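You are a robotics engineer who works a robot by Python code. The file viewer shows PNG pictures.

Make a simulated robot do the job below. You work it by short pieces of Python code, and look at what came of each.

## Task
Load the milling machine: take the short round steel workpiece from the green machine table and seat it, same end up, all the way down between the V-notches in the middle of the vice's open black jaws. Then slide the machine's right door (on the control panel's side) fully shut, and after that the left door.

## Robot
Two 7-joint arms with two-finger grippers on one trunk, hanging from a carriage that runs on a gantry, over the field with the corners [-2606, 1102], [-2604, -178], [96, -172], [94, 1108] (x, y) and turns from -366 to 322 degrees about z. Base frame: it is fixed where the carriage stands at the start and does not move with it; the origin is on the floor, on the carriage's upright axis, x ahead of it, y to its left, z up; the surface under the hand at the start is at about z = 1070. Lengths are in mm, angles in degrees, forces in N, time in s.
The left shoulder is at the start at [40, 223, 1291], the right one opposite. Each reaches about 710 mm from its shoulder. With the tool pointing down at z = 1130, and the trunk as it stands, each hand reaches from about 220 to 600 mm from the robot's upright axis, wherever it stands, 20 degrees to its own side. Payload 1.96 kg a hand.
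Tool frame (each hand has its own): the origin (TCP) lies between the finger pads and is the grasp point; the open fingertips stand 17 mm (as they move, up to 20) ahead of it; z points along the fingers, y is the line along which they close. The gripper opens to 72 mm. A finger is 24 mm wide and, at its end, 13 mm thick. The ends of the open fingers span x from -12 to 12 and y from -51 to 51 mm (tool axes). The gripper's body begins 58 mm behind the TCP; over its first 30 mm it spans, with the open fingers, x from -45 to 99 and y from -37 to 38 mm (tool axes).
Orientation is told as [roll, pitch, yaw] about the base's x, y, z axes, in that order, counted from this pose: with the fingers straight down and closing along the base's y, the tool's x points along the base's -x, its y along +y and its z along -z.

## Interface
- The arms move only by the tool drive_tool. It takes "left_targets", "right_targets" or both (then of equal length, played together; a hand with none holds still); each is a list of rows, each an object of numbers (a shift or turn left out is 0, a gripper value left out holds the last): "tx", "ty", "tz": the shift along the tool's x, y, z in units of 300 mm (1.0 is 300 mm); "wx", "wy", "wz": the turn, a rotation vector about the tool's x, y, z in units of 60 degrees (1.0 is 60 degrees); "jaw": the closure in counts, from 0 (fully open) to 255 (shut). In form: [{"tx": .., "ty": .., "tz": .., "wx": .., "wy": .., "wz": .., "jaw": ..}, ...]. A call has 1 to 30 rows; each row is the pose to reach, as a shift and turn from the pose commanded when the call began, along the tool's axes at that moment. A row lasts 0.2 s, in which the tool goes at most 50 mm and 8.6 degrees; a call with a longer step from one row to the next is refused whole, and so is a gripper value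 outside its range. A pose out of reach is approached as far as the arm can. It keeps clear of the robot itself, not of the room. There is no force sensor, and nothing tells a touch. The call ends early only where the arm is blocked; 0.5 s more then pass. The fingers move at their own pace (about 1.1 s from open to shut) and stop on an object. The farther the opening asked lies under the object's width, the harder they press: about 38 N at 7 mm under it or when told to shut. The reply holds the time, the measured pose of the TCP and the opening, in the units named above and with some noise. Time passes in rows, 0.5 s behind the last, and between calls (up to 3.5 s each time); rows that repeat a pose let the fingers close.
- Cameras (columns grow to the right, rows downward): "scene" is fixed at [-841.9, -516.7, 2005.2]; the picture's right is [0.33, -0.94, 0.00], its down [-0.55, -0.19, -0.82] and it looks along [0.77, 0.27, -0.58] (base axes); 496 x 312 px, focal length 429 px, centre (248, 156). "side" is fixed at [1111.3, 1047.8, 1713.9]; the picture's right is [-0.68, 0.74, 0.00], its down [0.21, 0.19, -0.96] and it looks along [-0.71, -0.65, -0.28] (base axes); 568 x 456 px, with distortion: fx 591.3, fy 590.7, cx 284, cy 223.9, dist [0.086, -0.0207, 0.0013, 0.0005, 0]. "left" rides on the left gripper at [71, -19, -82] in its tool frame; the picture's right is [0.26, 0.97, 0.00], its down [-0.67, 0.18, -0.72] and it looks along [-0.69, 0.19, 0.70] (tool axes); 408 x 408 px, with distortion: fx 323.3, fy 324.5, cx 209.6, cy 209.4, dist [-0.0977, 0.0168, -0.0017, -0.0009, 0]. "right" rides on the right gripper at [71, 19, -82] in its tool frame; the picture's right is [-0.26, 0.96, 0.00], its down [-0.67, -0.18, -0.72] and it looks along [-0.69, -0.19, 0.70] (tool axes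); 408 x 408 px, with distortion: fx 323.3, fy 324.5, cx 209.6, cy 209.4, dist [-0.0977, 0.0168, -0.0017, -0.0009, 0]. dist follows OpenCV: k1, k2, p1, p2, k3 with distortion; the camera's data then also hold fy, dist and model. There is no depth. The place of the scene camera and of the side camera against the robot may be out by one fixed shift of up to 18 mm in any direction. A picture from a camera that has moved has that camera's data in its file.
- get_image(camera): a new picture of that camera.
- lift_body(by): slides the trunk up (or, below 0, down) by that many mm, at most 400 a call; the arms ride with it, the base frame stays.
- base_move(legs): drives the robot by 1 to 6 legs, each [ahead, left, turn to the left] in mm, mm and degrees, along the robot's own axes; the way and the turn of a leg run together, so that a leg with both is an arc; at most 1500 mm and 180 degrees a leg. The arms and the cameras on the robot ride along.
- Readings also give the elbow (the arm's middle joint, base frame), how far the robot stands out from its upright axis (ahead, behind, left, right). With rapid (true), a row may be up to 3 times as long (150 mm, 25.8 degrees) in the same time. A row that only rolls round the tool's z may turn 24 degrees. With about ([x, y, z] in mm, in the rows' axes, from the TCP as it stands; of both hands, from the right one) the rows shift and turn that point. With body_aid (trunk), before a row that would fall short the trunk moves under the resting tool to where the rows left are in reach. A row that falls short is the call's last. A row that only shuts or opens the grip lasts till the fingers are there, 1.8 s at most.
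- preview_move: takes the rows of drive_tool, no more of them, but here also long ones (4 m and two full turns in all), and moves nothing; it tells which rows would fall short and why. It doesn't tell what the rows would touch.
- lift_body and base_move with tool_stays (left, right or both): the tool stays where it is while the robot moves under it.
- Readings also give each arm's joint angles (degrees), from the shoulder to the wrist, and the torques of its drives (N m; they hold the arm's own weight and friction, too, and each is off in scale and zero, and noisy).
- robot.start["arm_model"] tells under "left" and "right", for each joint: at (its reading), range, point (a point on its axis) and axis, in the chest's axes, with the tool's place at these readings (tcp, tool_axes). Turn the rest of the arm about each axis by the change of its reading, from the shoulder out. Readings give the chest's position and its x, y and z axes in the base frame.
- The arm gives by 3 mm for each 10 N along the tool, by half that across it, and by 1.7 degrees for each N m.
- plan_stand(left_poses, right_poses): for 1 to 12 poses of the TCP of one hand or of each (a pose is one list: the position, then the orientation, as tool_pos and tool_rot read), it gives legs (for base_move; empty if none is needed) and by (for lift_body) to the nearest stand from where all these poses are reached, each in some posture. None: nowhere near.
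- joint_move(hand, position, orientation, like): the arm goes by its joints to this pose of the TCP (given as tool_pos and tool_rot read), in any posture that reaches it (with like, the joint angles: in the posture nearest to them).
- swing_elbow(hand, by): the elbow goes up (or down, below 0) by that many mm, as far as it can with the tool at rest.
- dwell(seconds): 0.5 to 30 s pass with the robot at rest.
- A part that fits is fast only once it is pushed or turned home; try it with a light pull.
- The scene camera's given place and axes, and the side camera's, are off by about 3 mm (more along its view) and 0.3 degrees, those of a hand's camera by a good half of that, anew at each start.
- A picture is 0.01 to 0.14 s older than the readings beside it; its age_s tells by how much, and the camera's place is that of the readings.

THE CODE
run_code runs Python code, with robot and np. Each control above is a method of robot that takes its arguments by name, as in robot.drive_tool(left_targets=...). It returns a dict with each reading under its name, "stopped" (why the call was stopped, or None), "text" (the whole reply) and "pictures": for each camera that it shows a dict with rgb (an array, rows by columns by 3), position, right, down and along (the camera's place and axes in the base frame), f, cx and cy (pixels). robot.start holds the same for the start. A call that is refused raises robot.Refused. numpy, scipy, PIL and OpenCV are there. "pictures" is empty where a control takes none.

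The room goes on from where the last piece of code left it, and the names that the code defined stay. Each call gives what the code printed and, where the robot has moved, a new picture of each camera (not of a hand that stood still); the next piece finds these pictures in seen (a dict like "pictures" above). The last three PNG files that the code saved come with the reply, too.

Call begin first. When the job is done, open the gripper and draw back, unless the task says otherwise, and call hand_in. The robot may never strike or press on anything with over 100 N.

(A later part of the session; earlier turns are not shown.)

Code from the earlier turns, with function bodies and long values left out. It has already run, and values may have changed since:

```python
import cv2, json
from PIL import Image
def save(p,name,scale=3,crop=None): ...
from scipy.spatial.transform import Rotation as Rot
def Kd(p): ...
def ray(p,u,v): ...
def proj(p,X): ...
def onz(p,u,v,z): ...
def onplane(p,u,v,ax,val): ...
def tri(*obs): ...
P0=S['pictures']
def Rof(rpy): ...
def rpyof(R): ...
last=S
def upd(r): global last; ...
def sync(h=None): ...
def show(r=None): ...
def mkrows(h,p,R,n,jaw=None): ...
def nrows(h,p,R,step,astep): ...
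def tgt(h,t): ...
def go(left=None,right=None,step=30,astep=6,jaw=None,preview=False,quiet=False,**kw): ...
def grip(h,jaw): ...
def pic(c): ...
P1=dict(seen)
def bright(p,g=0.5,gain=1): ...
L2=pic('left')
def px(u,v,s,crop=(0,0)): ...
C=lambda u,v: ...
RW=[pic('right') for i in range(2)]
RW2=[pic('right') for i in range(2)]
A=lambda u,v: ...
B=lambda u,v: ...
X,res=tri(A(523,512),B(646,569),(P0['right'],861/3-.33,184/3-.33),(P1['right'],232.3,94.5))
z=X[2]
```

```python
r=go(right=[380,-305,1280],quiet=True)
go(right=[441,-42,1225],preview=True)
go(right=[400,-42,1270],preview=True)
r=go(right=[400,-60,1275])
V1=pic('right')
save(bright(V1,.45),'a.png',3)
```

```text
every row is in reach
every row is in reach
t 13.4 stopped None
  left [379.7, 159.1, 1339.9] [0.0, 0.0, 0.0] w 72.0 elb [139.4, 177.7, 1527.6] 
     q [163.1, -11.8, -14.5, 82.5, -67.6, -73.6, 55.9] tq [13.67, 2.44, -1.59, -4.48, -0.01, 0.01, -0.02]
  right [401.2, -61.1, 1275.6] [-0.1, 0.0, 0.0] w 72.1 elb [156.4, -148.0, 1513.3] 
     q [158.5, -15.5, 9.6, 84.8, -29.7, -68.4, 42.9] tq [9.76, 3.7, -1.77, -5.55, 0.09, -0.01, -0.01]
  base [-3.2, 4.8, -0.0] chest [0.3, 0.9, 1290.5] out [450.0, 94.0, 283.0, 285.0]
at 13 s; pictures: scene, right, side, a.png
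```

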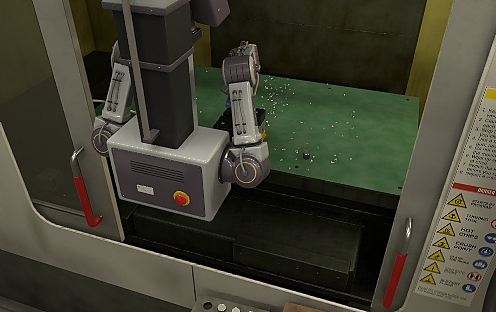

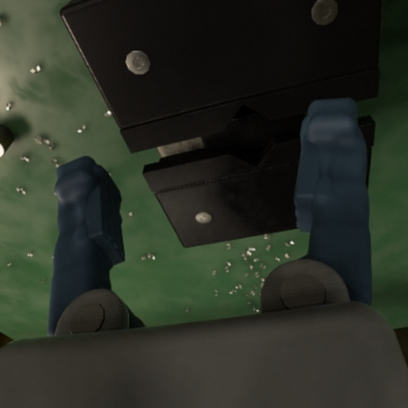

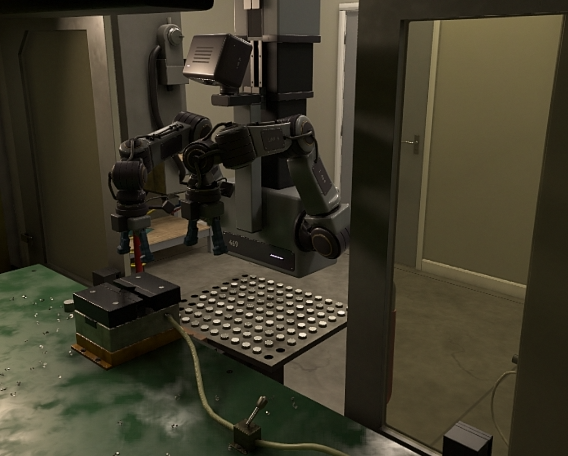

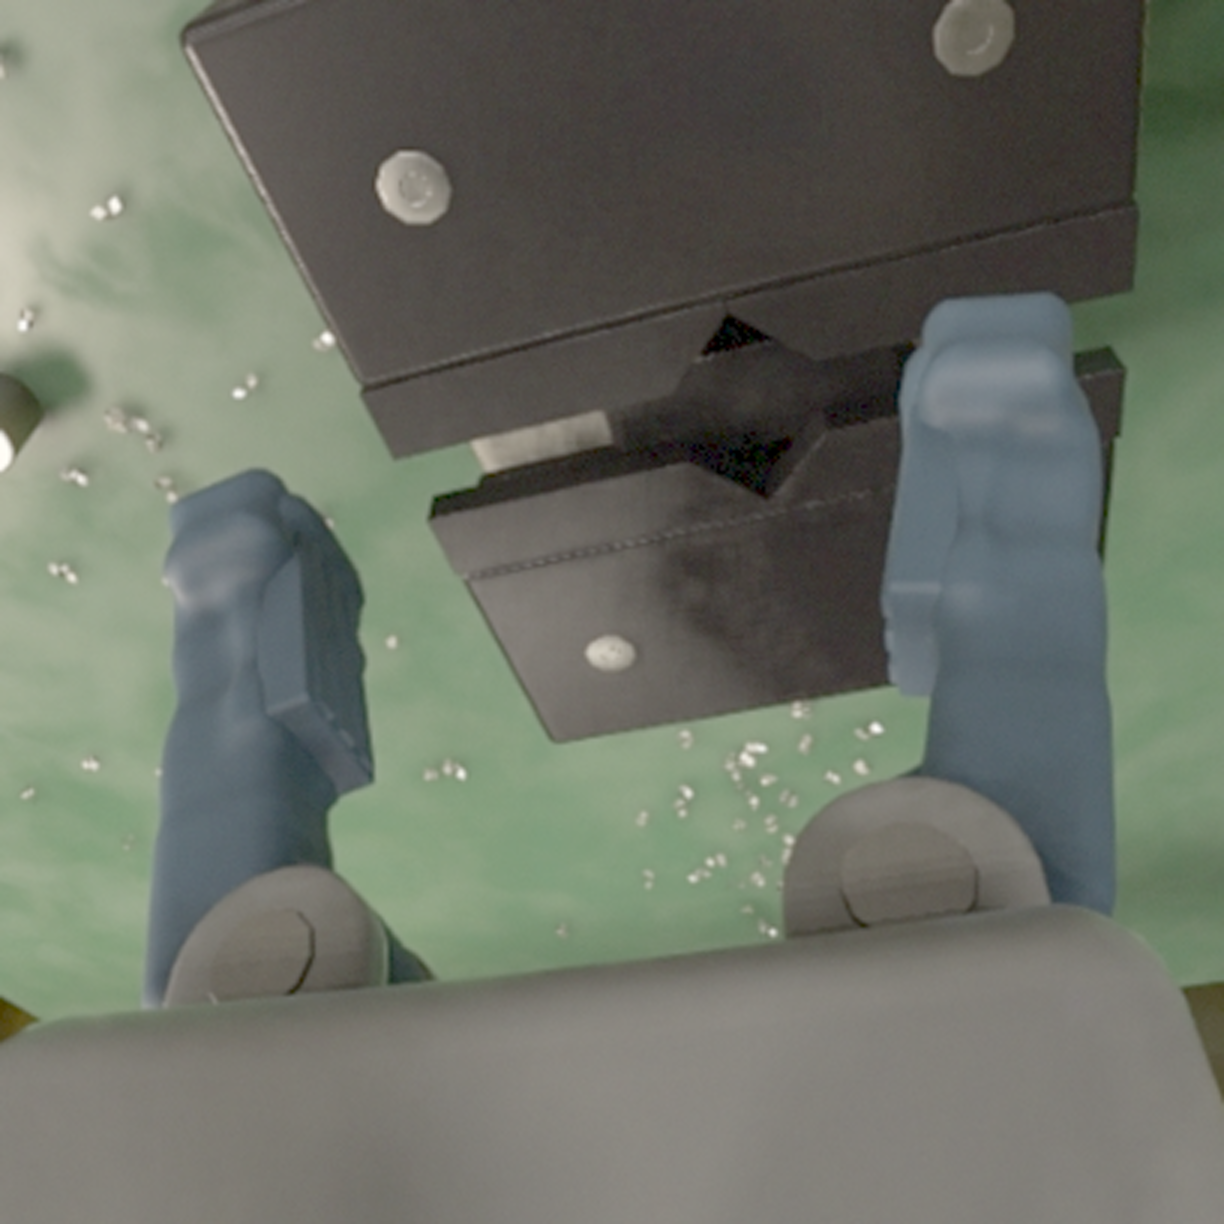

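```python
r=go(right=[455,-45,1255],quiet=True)
V2=pic('right')
r=go(right=[385,-42,1235])
V3=pic('right')
save(bright(V2,.45),'a.png',3)
save(bright(V3,.45),'b.png',3)
```

```text
t 16.7 stopped None
  left [379.8, 159.2, 1339.9] [0.0, 0.0, 0.0] w 72.0 elb [139.4, 177.7, 1527.6] 
     q [163.1, -11.8, -14.6, 82.6, -67.6, -73.5, 55.8] tq [14.51, 1.71, -1.7, -4.3, -0.01, -0.01, -0.03]
  right [386.4, -43.0, 1235.1] [0.0, -0.1, 0.1] w 72.1 elb [181.8, -186.2, 1509.5] 
     q [151.2, -4.0, 40.2, 91.4, 31.7, -59.6, 9.8] tq [9.38, 3.33, 0.79, -5.09, -0.07, -0.21, 0.02]
  base [-3.2, 4.8, -0.0] chest [0.3, 0.9, 1290.8] out [431.0, 94.0, 283.0, 282.0]
at 17 s; pictures: scene, right, side, a.png, b.png
```

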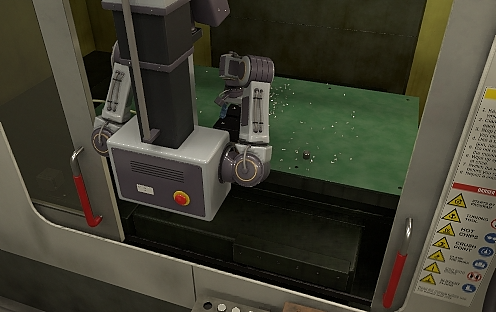

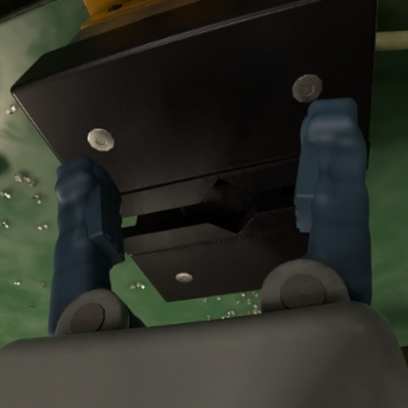

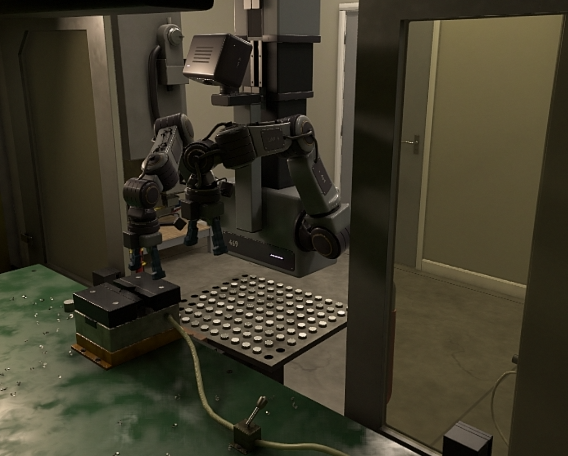

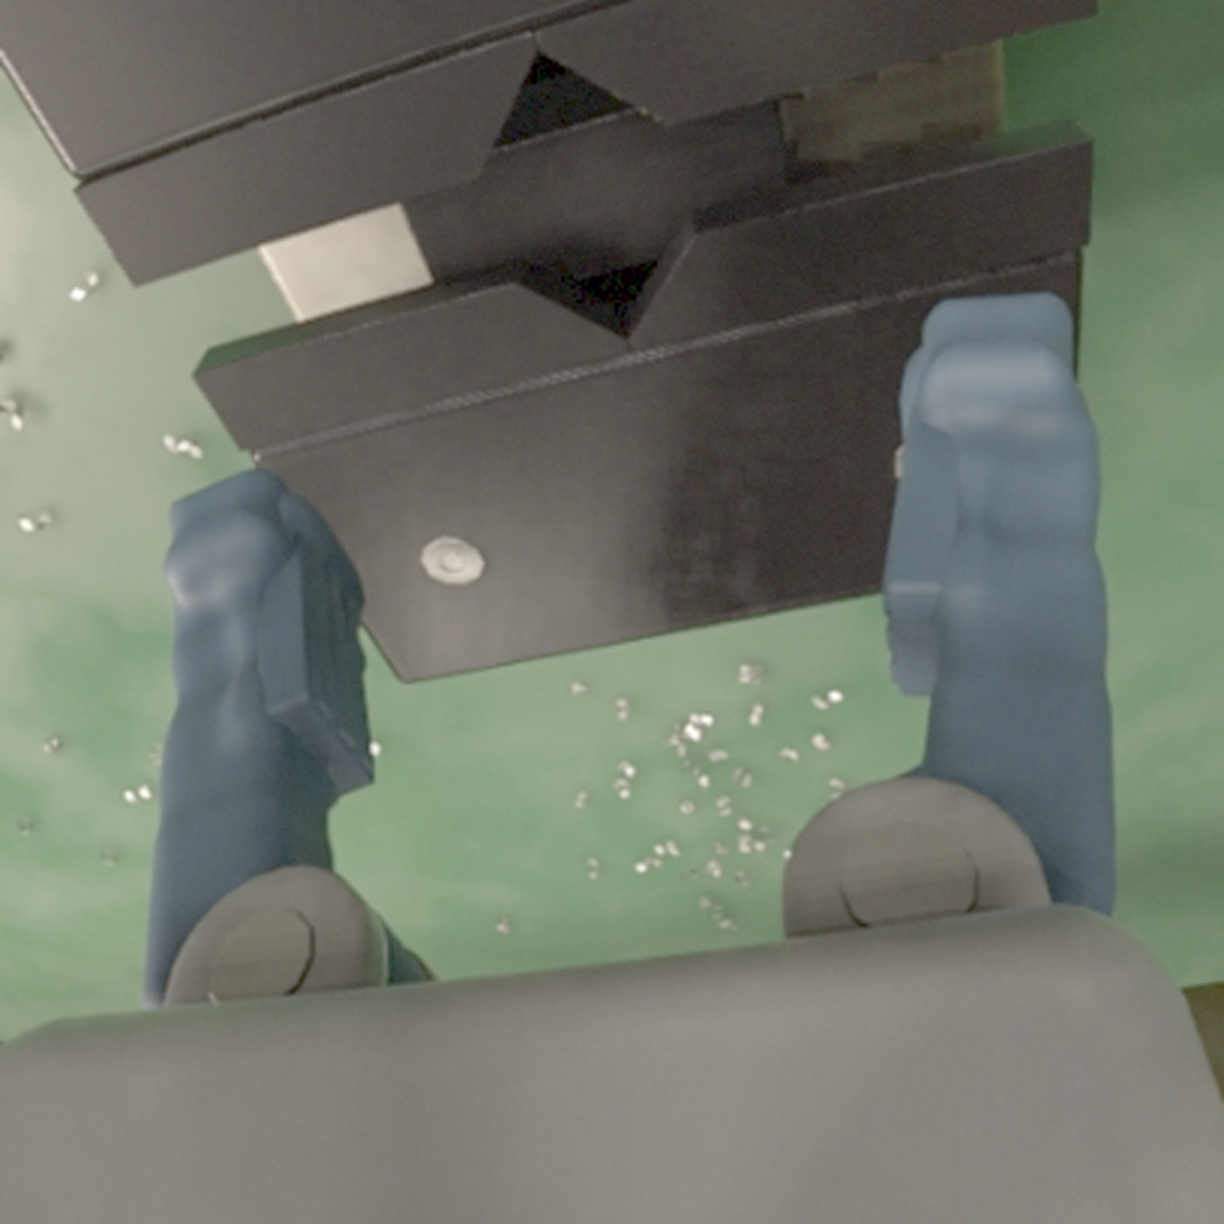

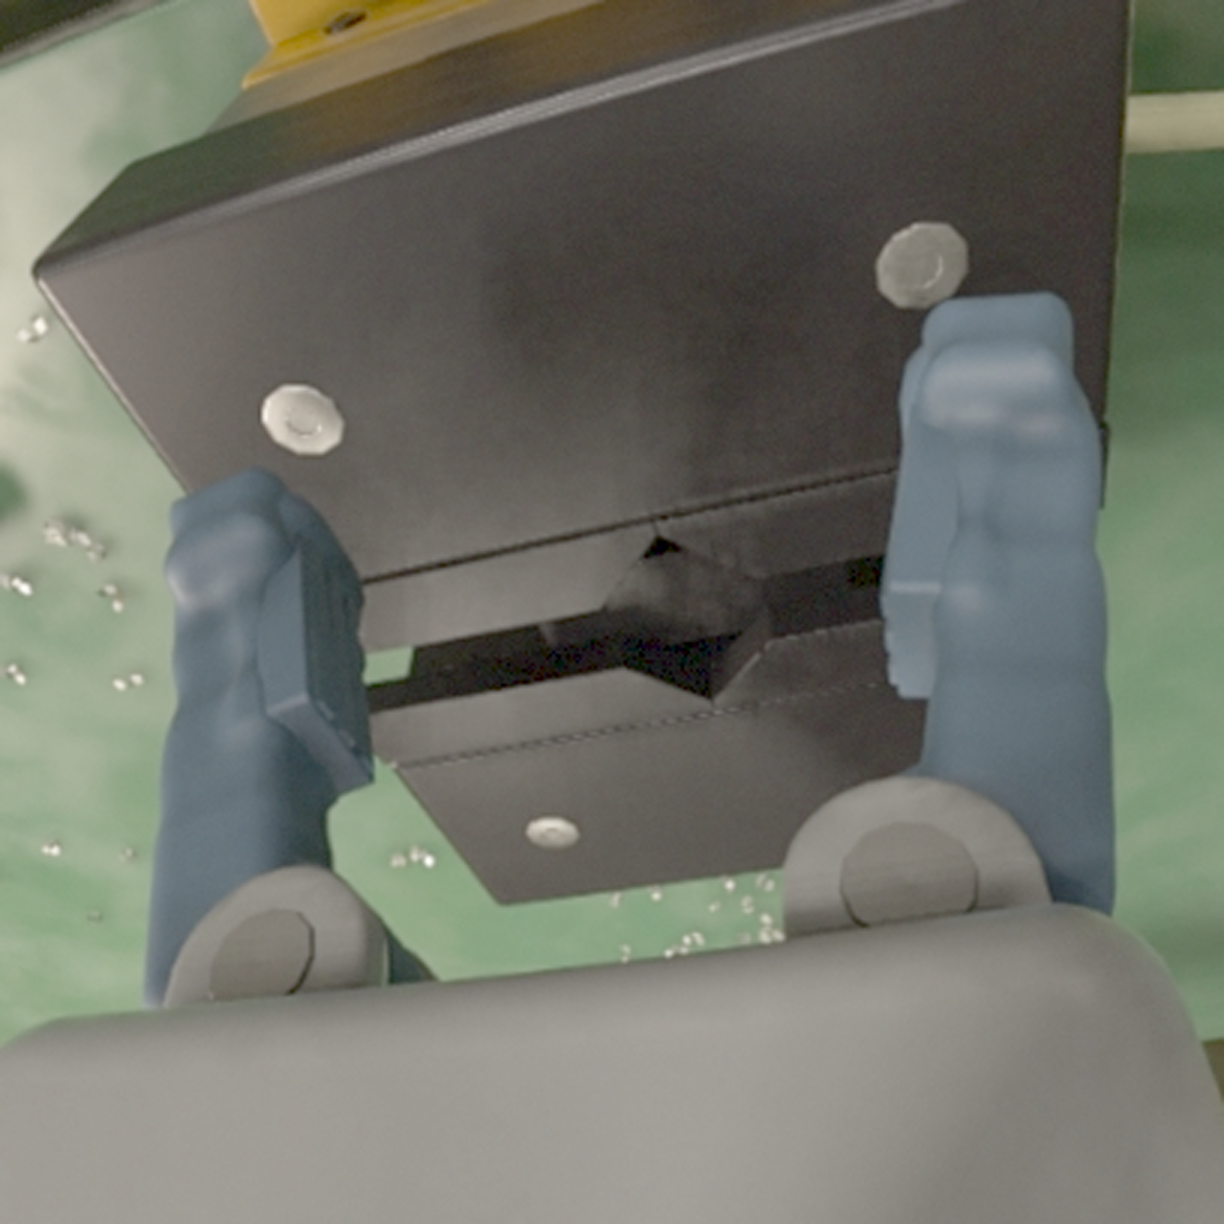

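```python
A=lambda u,v:(V1,*px(u,v,3));B=lambda u,v:(V2,*px(u,v,3));C=lambda u,v:(V3,*px(u,v,3))
print('near apex',tri(A(729,314),B(540,50),C(658,535)))
print('far apex',tri(A(767,498),B(628,337),C(711,699)))
print('far cR',tri(A(692,461),B(516,283),C(623,667)))
print('far cL',tri(A(826,436),B(696,233),C(766,645)))
print('near cR',tri(A(673,395),B(479,181),C(604,609)))
print('near cL',tri(A(814,361),B(667,124),C(760,579)))
print('screw NR',tri(A(414,187),C(302,419)))
print('screw NL',tri(A(974,34),C(922,265)))
print('screw FR',tri(A(611,652),B(452,560),C(553,831)))
print('far plate R top',tri(A(430,518),B(194,375)))
print('far plate R bot',tri(A(435,497),B(208,351)))
print('far plate L top',tri(A(1125,370),B(1092,141)))
print('near plate R top',tri(A(394,458),B(135,286)))
print('near plate L top',tri(A(1133,288),B(1097,13)))
for z in (1188,1186,1184,1182,1180,1178):
    print(z,'near edge',onz(*A(735,347),z)[0].round(1),onz(*B(560,128),z)[0].round(1),onz(*C(662,552),z)[0].round(1),'far edge',onz(*A(770,441),z)[0].round(1),onz(*B(630,268),z)[0].round(1),onz(*C(710,636),z)[0].round(1))
```

```text
near apex (array([ 413.9,  -47.1, 1198.8]), array([0.3, 0.5, 0.6]))
far apex (array([ 457.2,  -47.3, 1198.1]), array([0.2, 0.6, 0.6]))
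far cR (array([ 443.7,  -60.9, 1198.3]), array([0.5, 0.4, 0.8]))
far cL (array([ 442.5,  -33.7, 1200.7]), array([0.2, 1.2, 1.2]))
near cR (array([ 427.8,  -60.6, 1198.6]), array([0.3, 0.3, 0.3]))
near cL (array([ 427.1,  -33.3, 1199.4]), array([0.5, 0.3, 0.3]))
screw NR (array([ 377. ,  -91.2, 1201.7]), array([0.2, 0.2]))
screw NL (array([ 375.9,   -3.8, 1204. ]), array([0.3, 0.3]))
screw FR (array([ 493.3,  -91.7, 1198.3]), array([0.1, 0.4, 0.4]))
far plate R top (array([ 445.5, -118.9, 1195.4]), array([0.1, 0.1]))
far plate R bot (array([ 445.2, -118.6, 1188.3]), array([0., 0.]))
far plate L top (array([ 444.4,   24.7, 1197.3]), array([0.3, 0.3]))
near plate R top (array([ 429. , -119.8, 1194.9]), array([0.1, 0.1]))
near plate L top (array([ 428.1,   25.5, 1195.5]), array([0.3, 0.3]))
1188 near edge 426.6 427.3 427.1 far edge 450.1 450.9 450.6
1186 near edge 427.7 427.9 428.8 far edge 451.6 451.8 452.7
1184 near edge 428.9 428.4 430.5 far edge 453.0 452.7 454.8
1182 near edge 430.0 429.0 432.3 far edge 454.4 453.6 456.9
1180 near edge 431.2 429.6 434.0 far edge 455.8 454.5 459.0
1178 near edge 432.3 430.2 435.7 far edge 457.3 455.4 461.0
at 17 s; pictures: none, as the robot has not moved
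```

```python
r=go(right=[385,-42,1290],quiet=True)
r=go(right=[430,-305,1250],quiet=True)
r=grip('right',150)
G=pic('right')
def totool(X,h='right',r=None):
    r=r or last
    return Rof(r[h+'_tool_rot']).T@(np.array(X)-np.array(r[h+'_tool_pos']))
def toolcam(p,h='right',r=None):
    r=r or last
    R=Rof(r[h+'_tool_rot']);t=np.array(r[h+'_tool_pos'])
    q=dict(p);q['position']=R.T@(p['position']-t)
    for k in('right','down','along'): q[k]=R.T@p[k]
    return q
Gt=toolcam(G);print(Gt['position'],Gt['along']*1000)
im=cv2.resize(bright(G,.6),None,fx=3,fy=3,interpolation=cv2.INTER_CUBIC)
w=last['right_width']/2
for zz in(-10,0,10,20):
    for sy in(-1,1):
        a=proj(Gt,[[12,sy*w,zz],[-12,sy*w,zz]])*3+1
        cv2.line(im,tuple(a[0].astype(int)),tuple(a[1].astype(int)),(255,0,0),1)
        cv2.putText(im,str(zz),tuple(a[0].astype(int)),0,.5,(255,255,0),1)
Image.fromarray(im).save('a.png')
```

```text
right width 29.6 None
[ 71.7  17.8 -83.6] [-691.  -188.1  698. ]
at 21 s; pictures: scene, right, side, a.png
```

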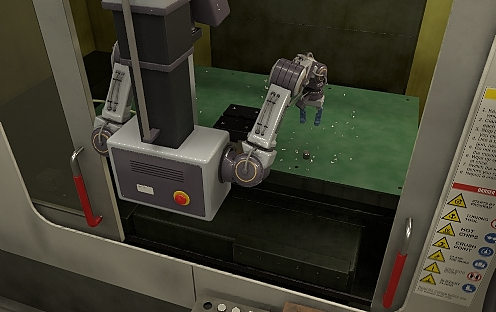

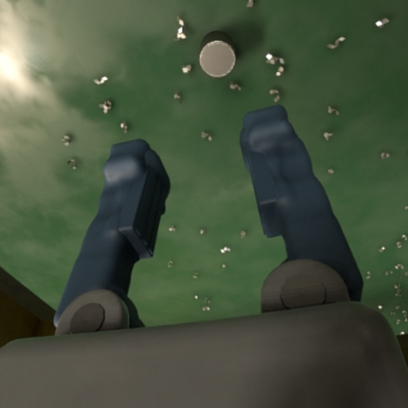

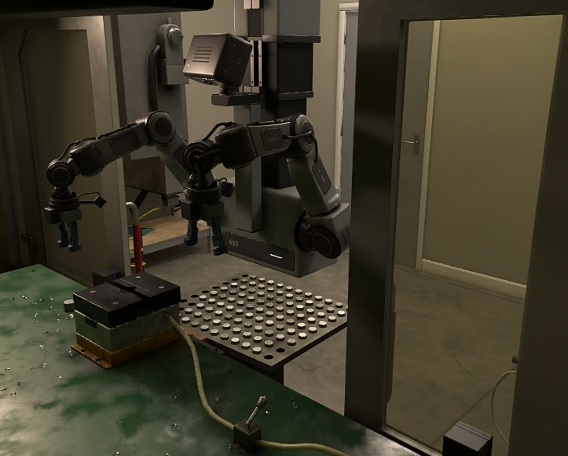

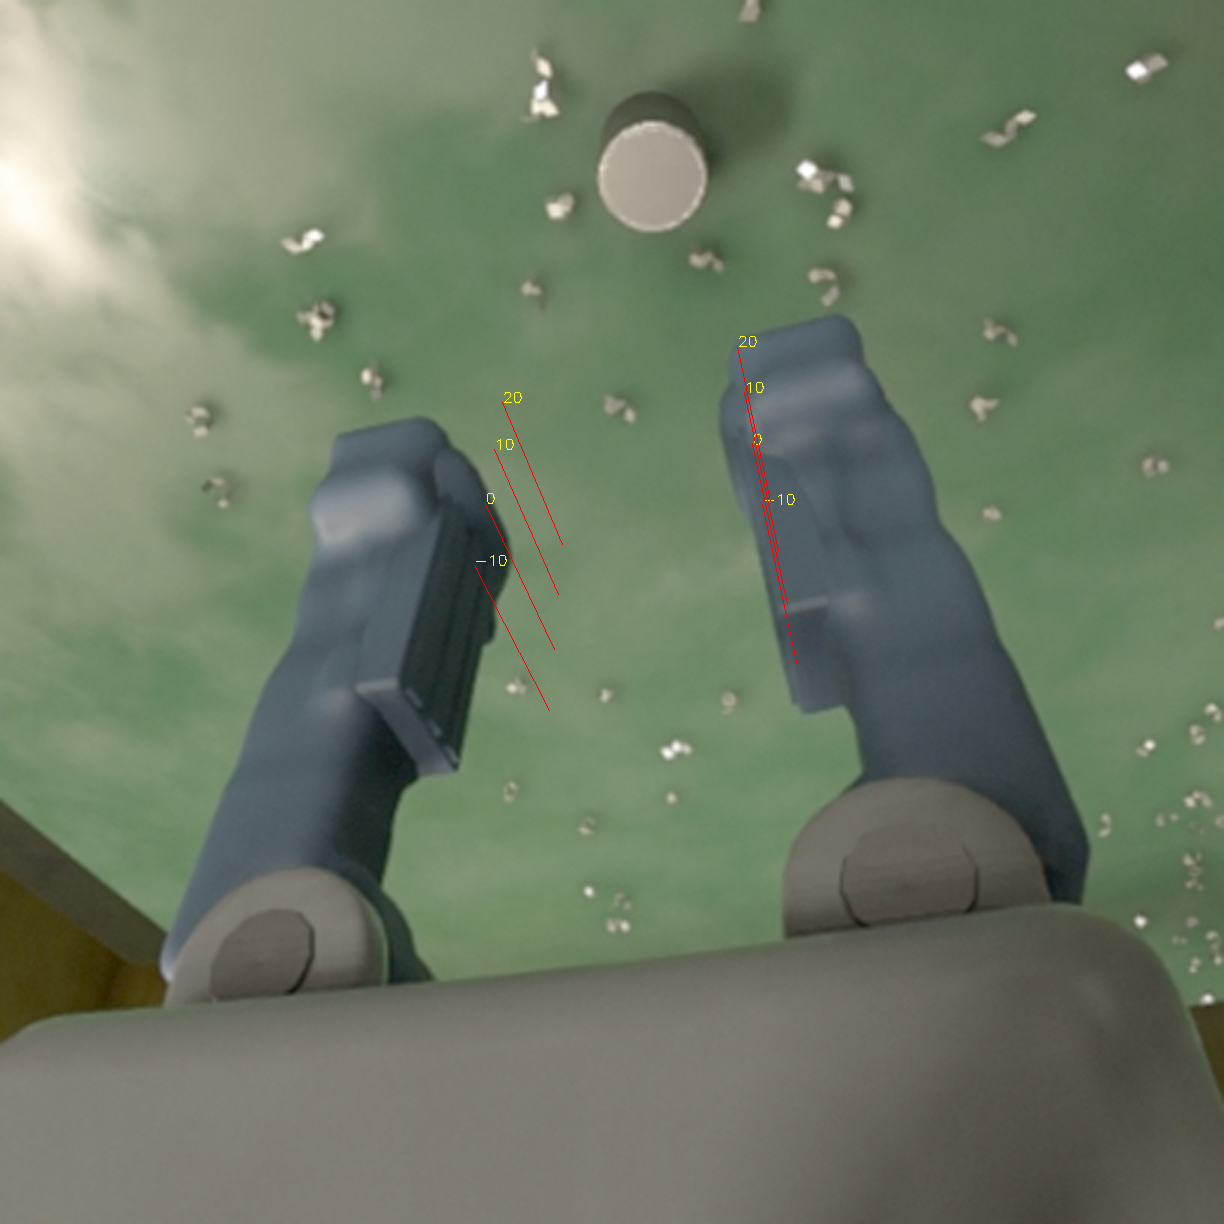

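```python
CAM={'left':dict(p=np.array([71,-19,-82.]),right=np.array([.2606,.9655,0]),down=np.array([-.6753,.1829,-.7146]),along=np.array([-.6901,.1857,.6995])),
     'right':dict(p=np.array([71,19,-82.]),right=np.array([-.2606,.9655,0]),down=np.array([-.6753,-.1829,-.7146]),along=np.array([-.6901,-.1857,.6995]))}
def campose(h,p,R):
    c=CAM[h]; return np.array(p)+R@c['p'],R@c['along']
for rp in ([0,0,-90],[0,-25,-90],[0,-30,-100]):
    R=Rof(rp); print(rp,campose('left',[440,120,1270],R),R[:,2])
    go(left=([440,120,1270],rp),preview=True)
```

```text
[0, 0, -90] (array([ 421.,  191., 1352.]), array([ 0.2, -0.7, -0.7])) [ 0.  0. -1.]
every row is in reach
[0, -25, -90] (array([ 421. ,  219. , 1314.3]), array([ 0.2, -0.9, -0.3])) [ 0.  -0.4 -0.9]
every row is in reach
[0, -30, -100] (array([ 439.1,  224.2, 1305.5]), array([ 0. , -1. , -0.3])) [-0.1 -0.5 -0.9]
every row is in reach
at 21 s; pictures: scene, side
```

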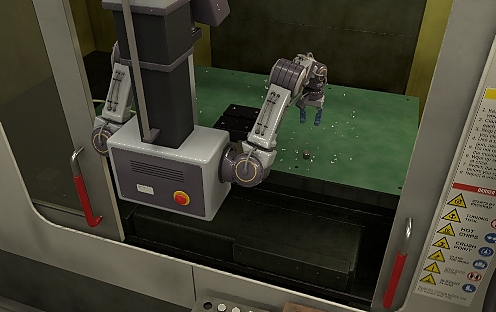

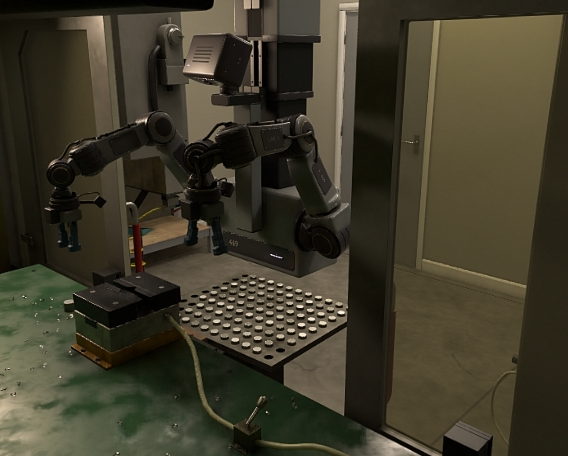

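```python
sc=P0['scene'];sd=P0['side']
def vline(*obs):
    A_=[];b_=[]
    for p,u,v in obs:
        o,r_=ray(p,u,v);n=np.array([-r_[1],r_[0]]);n/=np.linalg.norm(n);A_.append(n);b_.append(n@o[:2])
    return np.linalg.lstsq(np.array(A_),np.array(b_),rcond=None)[0]
print('L door edge',vline((sc,*px(372,715,3)),(sc,*px(235,180,3)),(sd,*px(880,500,2.5)),(sd,*px(863,1030,2.5))))
print('R door edge',vline((sc,*px(1115,910,3)),(sc,*px(1330,100,3)),(sd,*px(322,600,2.5)),(sd,*px(285,150,2.5))))
print('L handle',vline((sc,*px(235,530,3)),(sc,*px(275,660,3)),(sd,*px(983,850,2.5))))
print('L handle red top',tri((sc,*px(234,529,3)),(sd,*px(985,778,2.5))))
print('R handle bottom',onplane(sc,*px(1162,912,3),0,20),'top',onplane(sc,*px(1229,660,3),0,20))
print('L handle',onplane(sc,*px(234,529,3),0,20),onplane(sc,*px(277,672,3),0,20),onplane(sc,*px(220,470,3),0,20))
print('seam',onplane(sc,*px(579,797,3),0,40))
```

```text
L door edge [ 41.5 272.2]
R door edge [  75.9 -608. ]
L handle [ 56.7 409. ]
L handle red top (array([  22.1,  381.7, 1138.7]), array([4.1, 4.1]))
R handle bottom [  20.  -645.3  932.6] top [  20.  -638.3 1265.4]
L handle [  20.   373.9 1142.4] [ 20.  371.7 928.1] [  20.   369.7 1222.2]
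seam [ 40.   -4.6 829.8]
at 21 s; pictures: none, as the robot has not moved
```

```python
r=go(left=([410,140,1310],[0,-15,-50]))
if r['left_elbow'][1]<230:
    r=go(left=([440,130,1275],[0,-28,-100]))
```

```text
t 24.3 stopped None
  left [410.8, 138.6, 1307.6] [-0.1, -15.1, -49.9] w 72.0 elb [134.2, 174.5, 1531.2] 
     q [164.7, -12.3, -13.2, 93.5, -52.2, -53.4, -10.7] tq [13.06, 2.63, -1.53, -4.91, -0.15, 0.29, -0.04]
  right [429.4, -305.3, 1248.3] [0.1, 0.0, 0.0] w 29.6 elb [176.3, -276.4, 1506.8] 
     q [154.0, 12.3, 2.5, 87.4, 28.2, -63.8, -28.9] tq [10.64, -4.0, 0.31, -5.72, 0.02, -0.1, 0.02]
  base [-3.2, 4.8, -0.0] chest [0.3, 0.9, 1290.9] out [476.0, 94.0, 283.0, 353.0]
t 26.7 stopped None
  left [440.2, 128.4, 1274.6] [0.2, -28.2, -100.0] w 72.0 elb [225.1, 250.6, 1476.3] 
     q [141.2, 4.7, -5.3, 70.2, -69.9, -61.6, -41.7] tq [18.12, 0.29, 1.26, -4.28, -0.39, 0.39, -0.03]
  right [429.4, -305.3, 1248.3] [0.1, 0.0, 0.0] w 29.6 elb [176.3, -276.4, 1506.8] 
     q [154.0, 12.3, 2.5, 87.4, 28.2, -63.8, -28.9] tq [10.55, -3.49, 0.33, -5.74, 0.04, -0.12, -0.02]
  base [-3.2, 4.8, -0.0] chest [0.3, 0.9, 1290.9] out [505.0, 94.0, 318.0, 353.0]
at 27 s; pictures: scene, left, side
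```

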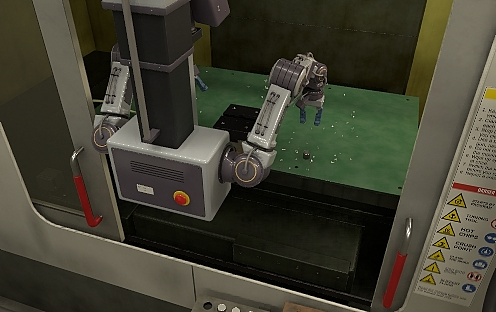

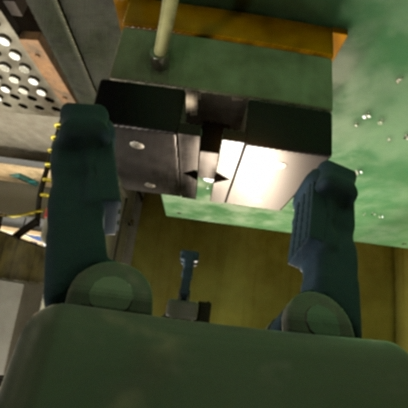

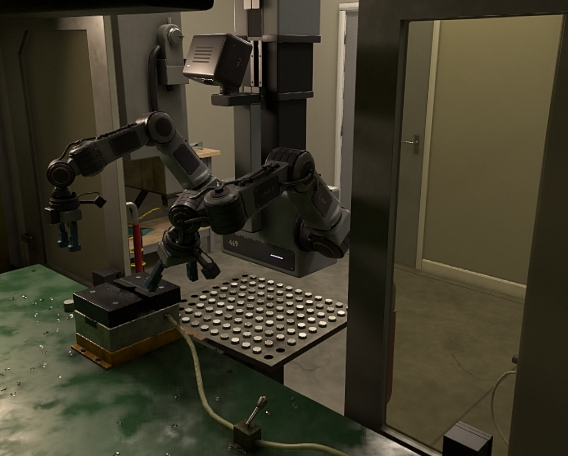

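```python
go(right=([436,-60,1255],[0,0,75]),preview=True)
r=go(right=([436,-60,1255],[0,0,75]))
L3=pic('left')
save(bright(L3,.55),'a.png',6,(120,130,300,310))
```

```text
every row is in reach
t 29.9 stopped None
  left [440.1, 128.3, 1274.6] [0.2, -28.1, -99.9] w 72.0 elb [221.5, 244.9, 1477.3] 
     q [141.2, 4.7, -5.3, 70.3, -69.9, -61.6, -41.6] tq [18.65, 0.38, 1.26, -4.4, -0.36, 0.34, -0.03]
  right [436.9, -61.3, 1253.3] [0.3, 0.1, 74.8] w 29.6 elb [193.6, -163.3, 1498.1] 
     q [149.5, -10.8, 21.1, 78.2, 4.9, -69.8, -56.0] tq [10.74, 3.16, -0.49, -6.03, -0.05, -0.03, -0.02]
  base [-3.2, 4.8, -0.0] chest [0.3, 0.9, 1290.9] out [505.0, 94.0, 318.0, 282.0]
at 30 s; pictures: scene, right, side, a.png
```

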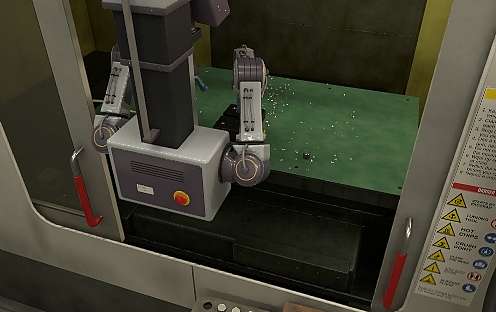

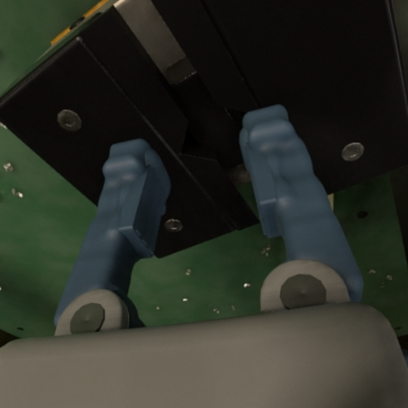

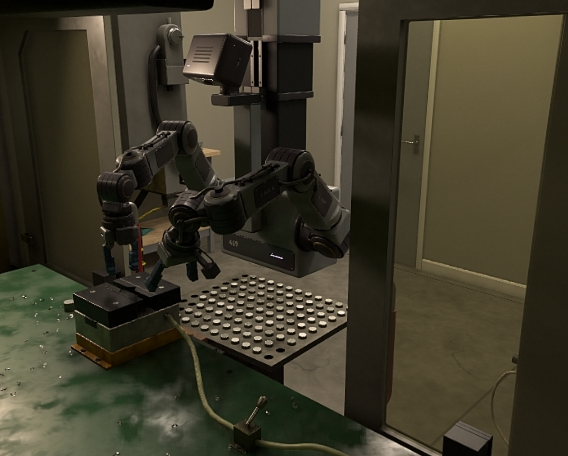

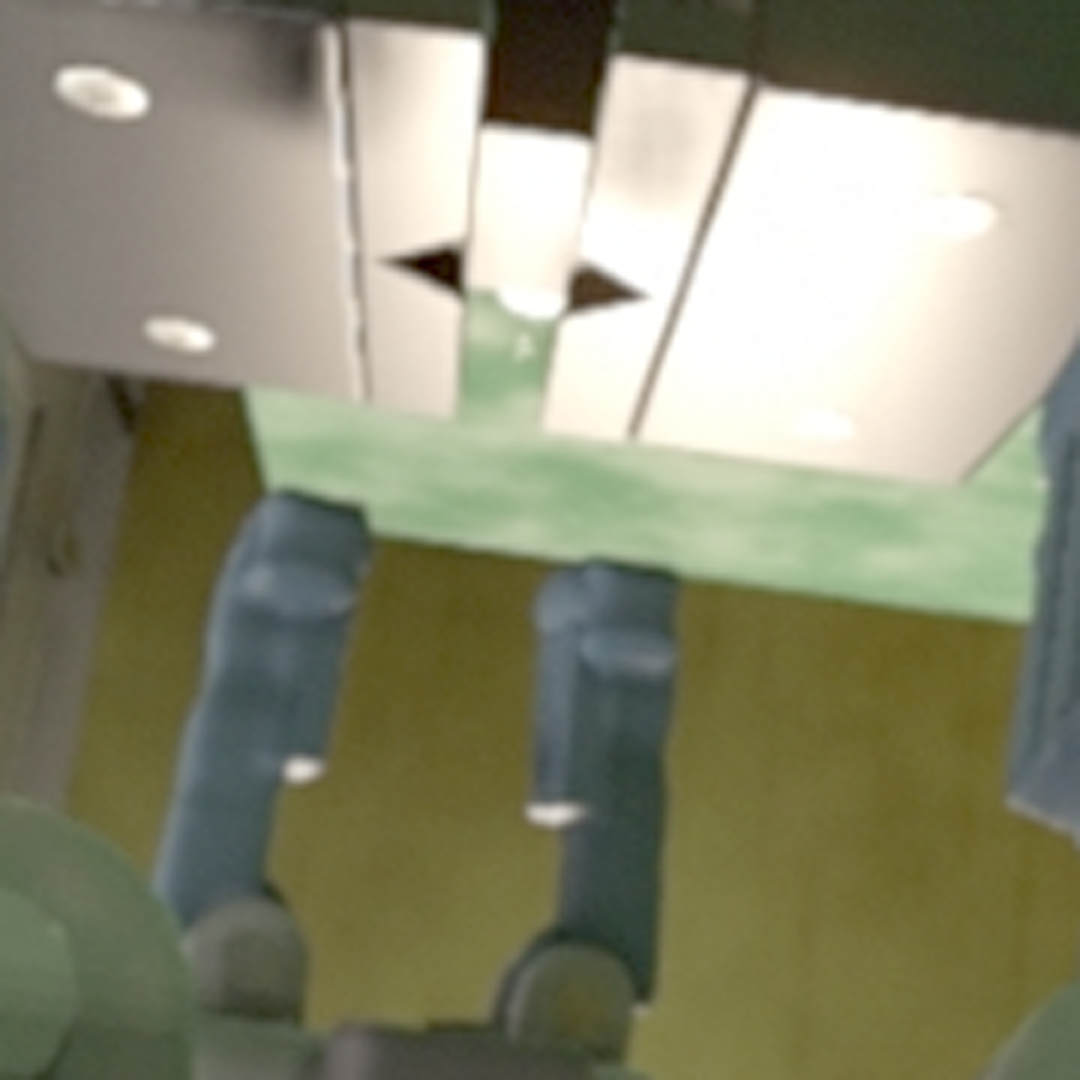

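```python
def pic(c):
    global last
    r=robot.get_image(camera=c); p=r['pictures'][c]
    if 'left_tool_pos' in r:
        last=r
        if c in('left','right'):
            p['tp']=np.array(r[c+'_tool_pos'],float);p['tR']=Rof(r[c+'_tool_rot'])
    return p
r=go(right=([436,-100,1280],[0,0,75]),quiet=True)
r=go(right=([440,-305,1270],[0,0,60]),quiet=True)
r=grip('right',60)
W=[]
for yaw,d,z in((60,15,1160),(0,15,1160),(-60,15,1160),(-60,0,1135),(0,0,1135)):
    c,s=np.cos(np.radians(yaw)),np.sin(np.radians(yaw))
    r=go(right=([445-d*c,-305-d*s,z],[0,0,yaw]),quiet=True)
    robot.dwell(seconds=0.5)
    p=pic('right');W.append(p)
    print(yaw,p['tp'],rpyof(p['tR']),p['tR'].T@(p['position']-p['tp']),last['right_elbow'],last['right_joint angles'])
Image.fromarray(np.vstack([np.hstack([w['rgb'] for w in W[:3]]),np.hstack([w['rgb'] for w in W[3:]]+[W[0]['rgb']*0])])).save('a.png')
```

```text
right width 54.6 None
Traceback (most recent call last):
  File "code16", line 19, in <module>
    print(yaw,p['tp'],rpyof(p['tR']),p['tR'].T@(p['position']-p['tp']),last['right_elbow'],last['right_joint angles'])
              ~^^^^^^
KeyError: 'tp'
at 36 s; pictures: scene, right, side
```

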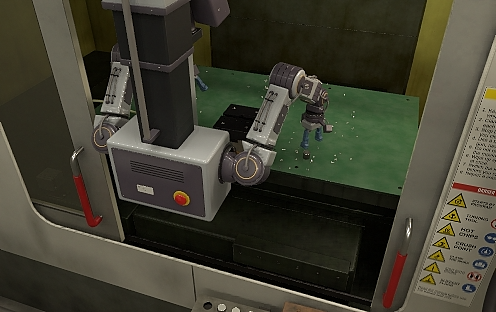

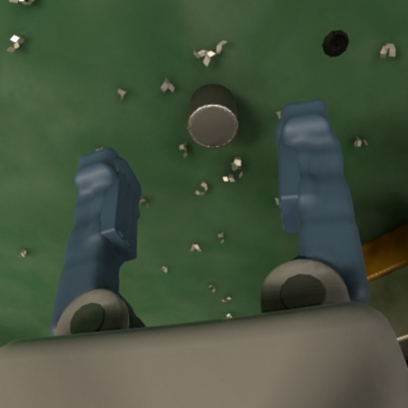

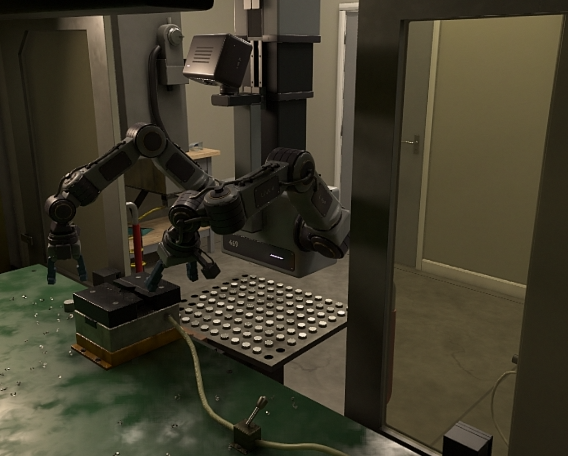

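```python
def pic(c,dw=True):
    if dw: upd(robot.dwell(seconds=0.5))
    p=robot.get_image(camera=c)['pictures'][c]
    if c in('left','right'):
        p['tp']=np.array(last[c+'_tool_pos'],float);p['tR']=Rof(last[c+'_tool_rot'])
    return p
W=[]
for yaw,d,z in((60,15,1160),(60,0,1135),(0,15,1160),(-60,15,1160),(-60,0,1135),(0,0,1135)):
    c,s=np.cos(np.radians(yaw)),np.sin(np.radians(yaw))
    r=go(right=([445-d*c,-305-d*s,z],[0,0,yaw]),quiet=True)
    p=pic('right');W.append(p)
    print(yaw,p['tp'],rpyof(p['tR']),p['tR'].T@(p['position']-p['tp']),last['right_elbow'],last['right_joint angles'])
Image.fromarray(np.vstack([np.hstack([w['rgb'] for w in W[:3]]),np.hstack([w['rgb'] for w in W[3:]])])).save('a.png')
```

```text
60 [ 437.4 -316.  1160. ] [-0.1  0.  59.8] [ 73.2  19.5 -82.5] [211.2, -268.9, 1482.4] [144.4, 9.2, -8.8, 92.3, 3.5, -51.0, -75.1]
60 [ 444.4 -305.1 1134. ] [-0.1  0.  59.8] [ 71.8  20.2 -83.6] [226.2, -263.9, 1468.0] [140.2, 8.7, -6.8, 91.5, 3.4, -47.8, -73.2]
0 [ 430.3 -305.2 1160.2] [ 0.  -0.1  0. ] [ 72.   17.8 -81.6] [206.3, -292.3, 1481.8] [145.4, 16.3, 4.1, 94.1, 24.1, -48.4, -24.5]
-60 [ 437.7 -292.2 1159.5] [ -0.2  -0.1 -60. ] [ 71.8  17.  -82.3] [213.4, -309.9, 1469.3] [141.8, 21.0, 16.1, 90.7, 40.3, -46.6, 28.7]
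-60 [ 444.1 -304.1 1135.2] [ -0.2  -0.1 -60. ] [ 69.4  17.8 -82.4] [221.9, -312.7, 1451.7] [137.4, 22.0, 14.8, 88.2, 38.2, -44.5, 27.5]
0 [ 445.1 -306.9 1133.3] [-0.1  0.1 -0.2] [ 72.3  18.6 -82.8] [224.2, -289.6, 1461.9] [139.6, 15.3, 3.3, 90.3, 20.6, -47.0, -22.7]
at 48 s; pictures: scene, right, side, a.png
```

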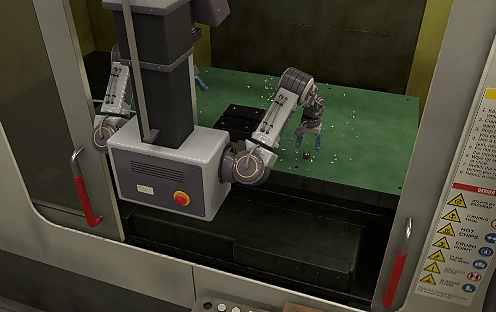

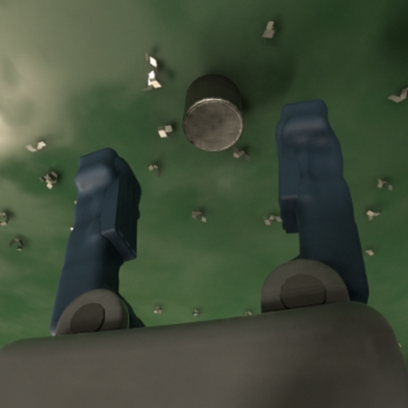

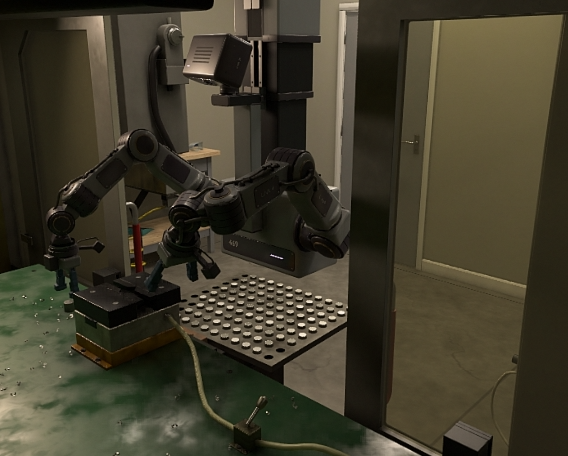

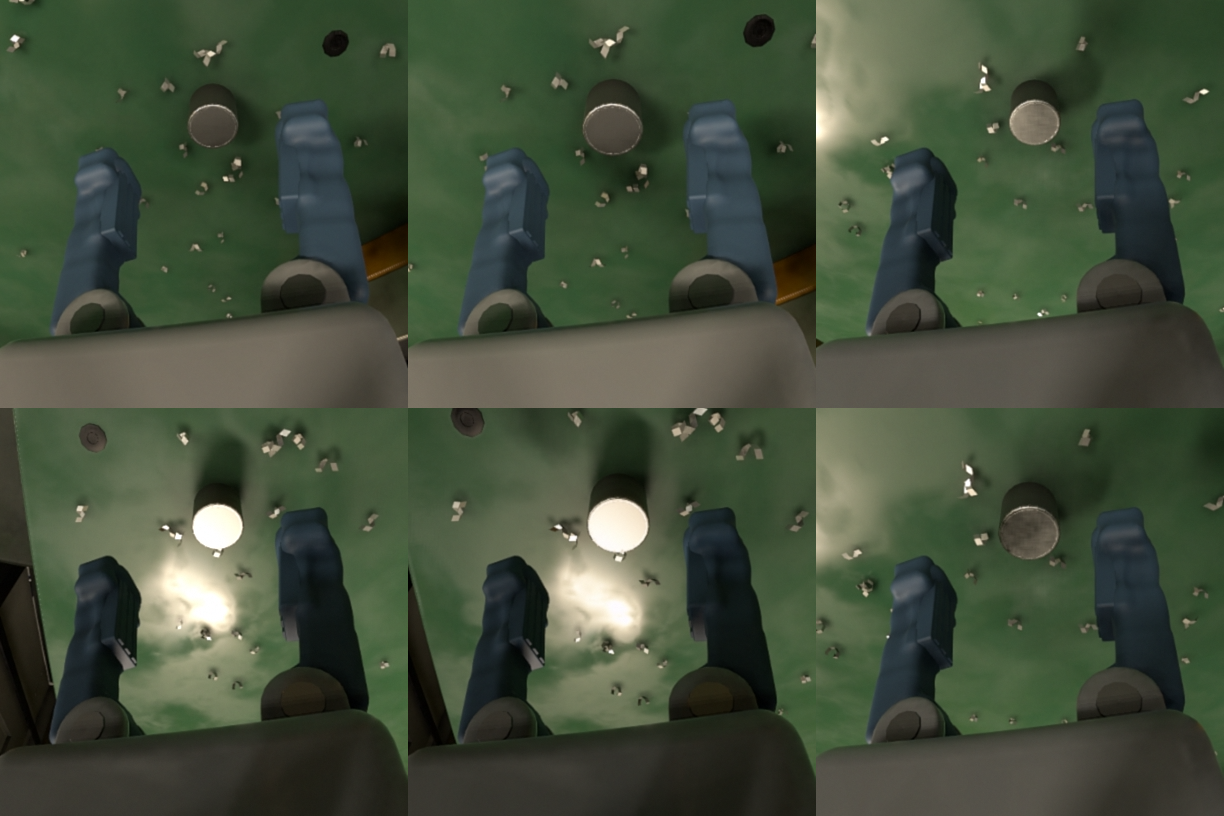

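```python
from scipy.optimize import least_squares
tiles=[]
for w in W:
    tiles.append(cv2.resize(bright(w,.7)[60:170,160:270],None,fx=4,fy=4,interpolation=cv2.INTER_CUBIC))
    print(w['position'],rpyof(w['tR']))
Image.fromarray(np.vstack([np.hstack(tiles[:3]),np.hstack(tiles[3:])])).save('a.png')
```

```text
[ 383.6 -369.4 1242.5] [-0.1  0.  59.8]
[ 390.7 -356.9 1217.6] [-0.1  0.  59.8]
[ 358.2 -287.4 1241.7] [ 0.  -0.1  0. ]
[ 416.7 -221.2 1241.6] [ -0.2  -0.1 -60. ]
[ 425.  -234.8 1217.4] [ -0.2  -0.1 -60. ]
[ 373.  -287.9 1216.2] [-0.1  0.1 -0.2]
at 48 s; pictures: a.png
```

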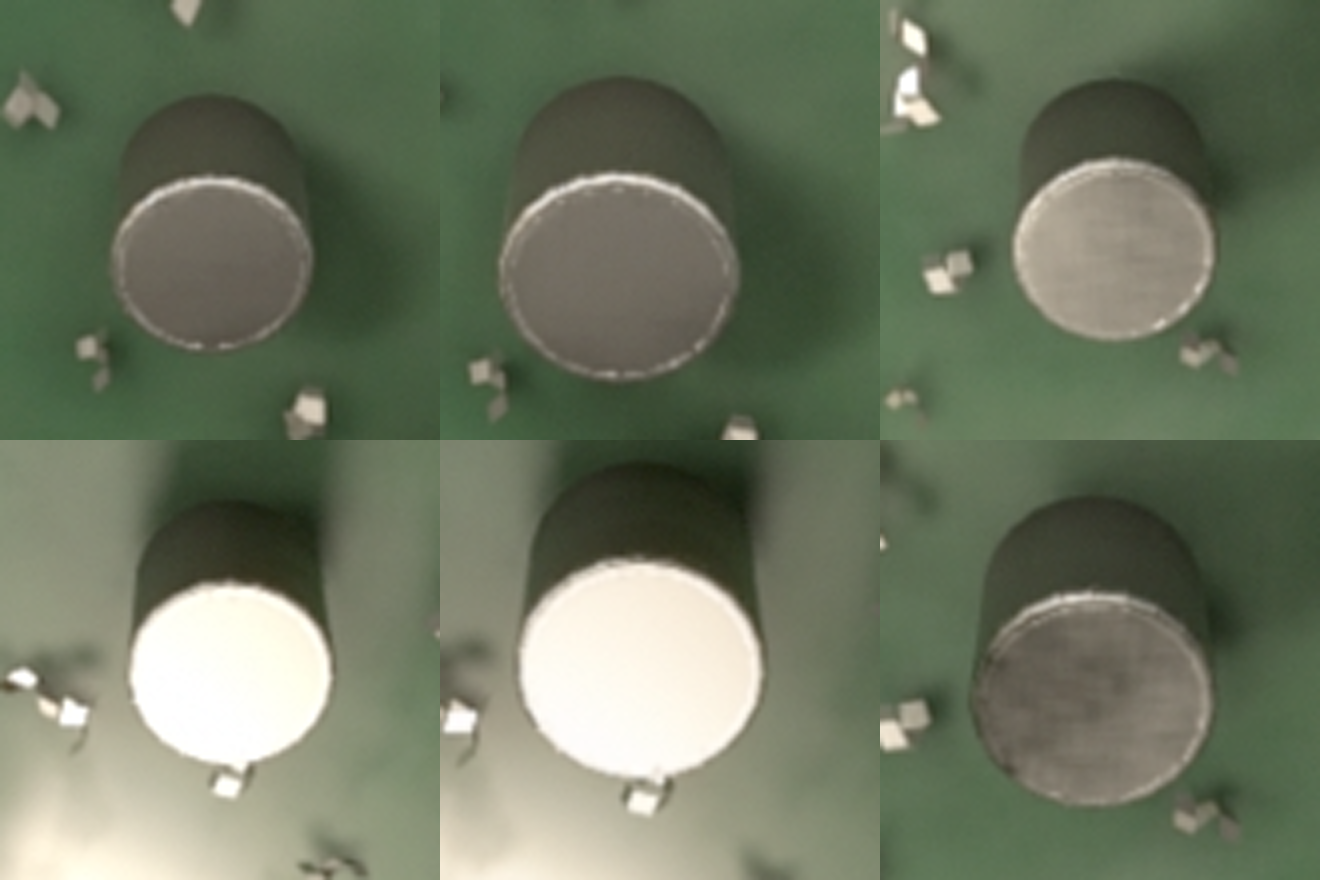

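```python
# (left,right,top-of-rim,bottom-of-rim, base-top) in mosaic px
M=[(112,315,174,353,94),(498,741,171,382,76),(1012,1217,157,342,78),(128,334,581,768,499),(518,765,557,779,461),(971,1216,590,807,495)]
obs=[]
for i,m in enumerate(M):
    ox,oy=440*(i%3),440*(i//3)
    obs.append((W[i],[(m[0]-ox+.5)/4-.5+160,(m[1]-ox+.5)/4-.5+160]+[(v-oy+.5)/4-.5+60 for v in m[2:]]))
f=lambda v,c:(v+.5)/6-.5+c
obs.append((RW[0],[f(386,140),f(660,140),f(395,60),f(630,60),f(274,60)]))
obs.append((RW2[0],[f(526,140),f(766,140),f(489,140),f(650,140),f(339,140)]))
f=lambda v:(v+.5)/3-.5
obs.append((G,[f(597),f(708),f(121),f(232),f(91)]))
th=np.linspace(0,2*np.pi,181)
def circ(c,r_): return np.stack([c[0]+r_*np.cos(th),c[1]+r_*np.sin(th),c[2]+0*th],1)
def toolR(p,h='right'):
    c=CAM[h];Ct=np.stack([c['right'],c['down'],c['along']],1)
    U,_,Vt=np.linalg.svd(np.stack([p['right'],p['down'],p['along']],1)@Ct.T);return U@Vt
def corr(p,off,h='right'):
    q=dict(p);R=toolR(p,h);q['position']=p['position']+R@off[:3]
    if len(off)>3:
        D=Rot.from_rotvec(R@off[3:],degrees=True).as_matrix()
        for k in('right','down','along'): q[k]=D@p[k]
    return q
def resid(x):
    out=[]
    for p,m in obs:
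        q=corr(p,x[5:11]);t=proj(q,circ(x[:3],x[3]));b=proj(q,circ(x[:3]-[0,0,x[4]],x[3]))
        e=np.array([t[:,0].min(),t[:,0].max(),t[:,1].min(),t[:,1].max(),b[:,1].min()])-m
        cu=e[:2].mean();cv=e[2:].mean()
        out+=[cu/1.5,cv/1.5]+list((e-[cu,cu,cv,cv,cv])/.3)
    return np.r_[out,x[5:8]/2,x[8:11]/.2]
s=least_squares(resid,np.r_[445,-305,1094,13,24,np.zeros(6)])
np.set_printoptions(precision=2)
print(s.x,np.sqrt(np.diag(np.linalg.inv(s.jac.T@s.jac))));print(s.fun[:-6].reshape(-1,7))
OFF=s.x[5:11];WP=s.x[:5]
```

```text
[ 445.43 -302.89 1091.79   13.48   24.03    0.2     2.7    -0.02   -0.08
    0.11   -0.  ] [0.37 0.32 2.35 0.12 0.28 0.8  0.63 2.   0.18 0.15 0.19]
[[-0.7  -0.21 -0.07  0.07  0.81  0.14 -0.95]
 [-0.26 -0.31  0.48 -0.48  0.22  0.14 -0.36]
 [ 0.86  0.39 -0.3   0.3   1.58 -1.13 -0.46]
 [ 0.49  1.01 -0.59  0.59  0.3  -1.78  1.48]
 [-0.54  0.08 -0.81  0.81 -1.37 -0.73  2.11]
 [ 1.31 -0.66 -0.93  0.93 -0.2   0.5  -0.3 ]
 [-0.42 -1.79 -0.74  0.74  0.58 -0.14 -0.44]
 [-0.18 -0.35 -0.23  0.23  1.85 -1.27 -0.58]
 [-0.36  0.5   0.23 -0.23  0.48  0.09 -0.57]]
at 48 s; pictures: none, as the robot has not moved
```

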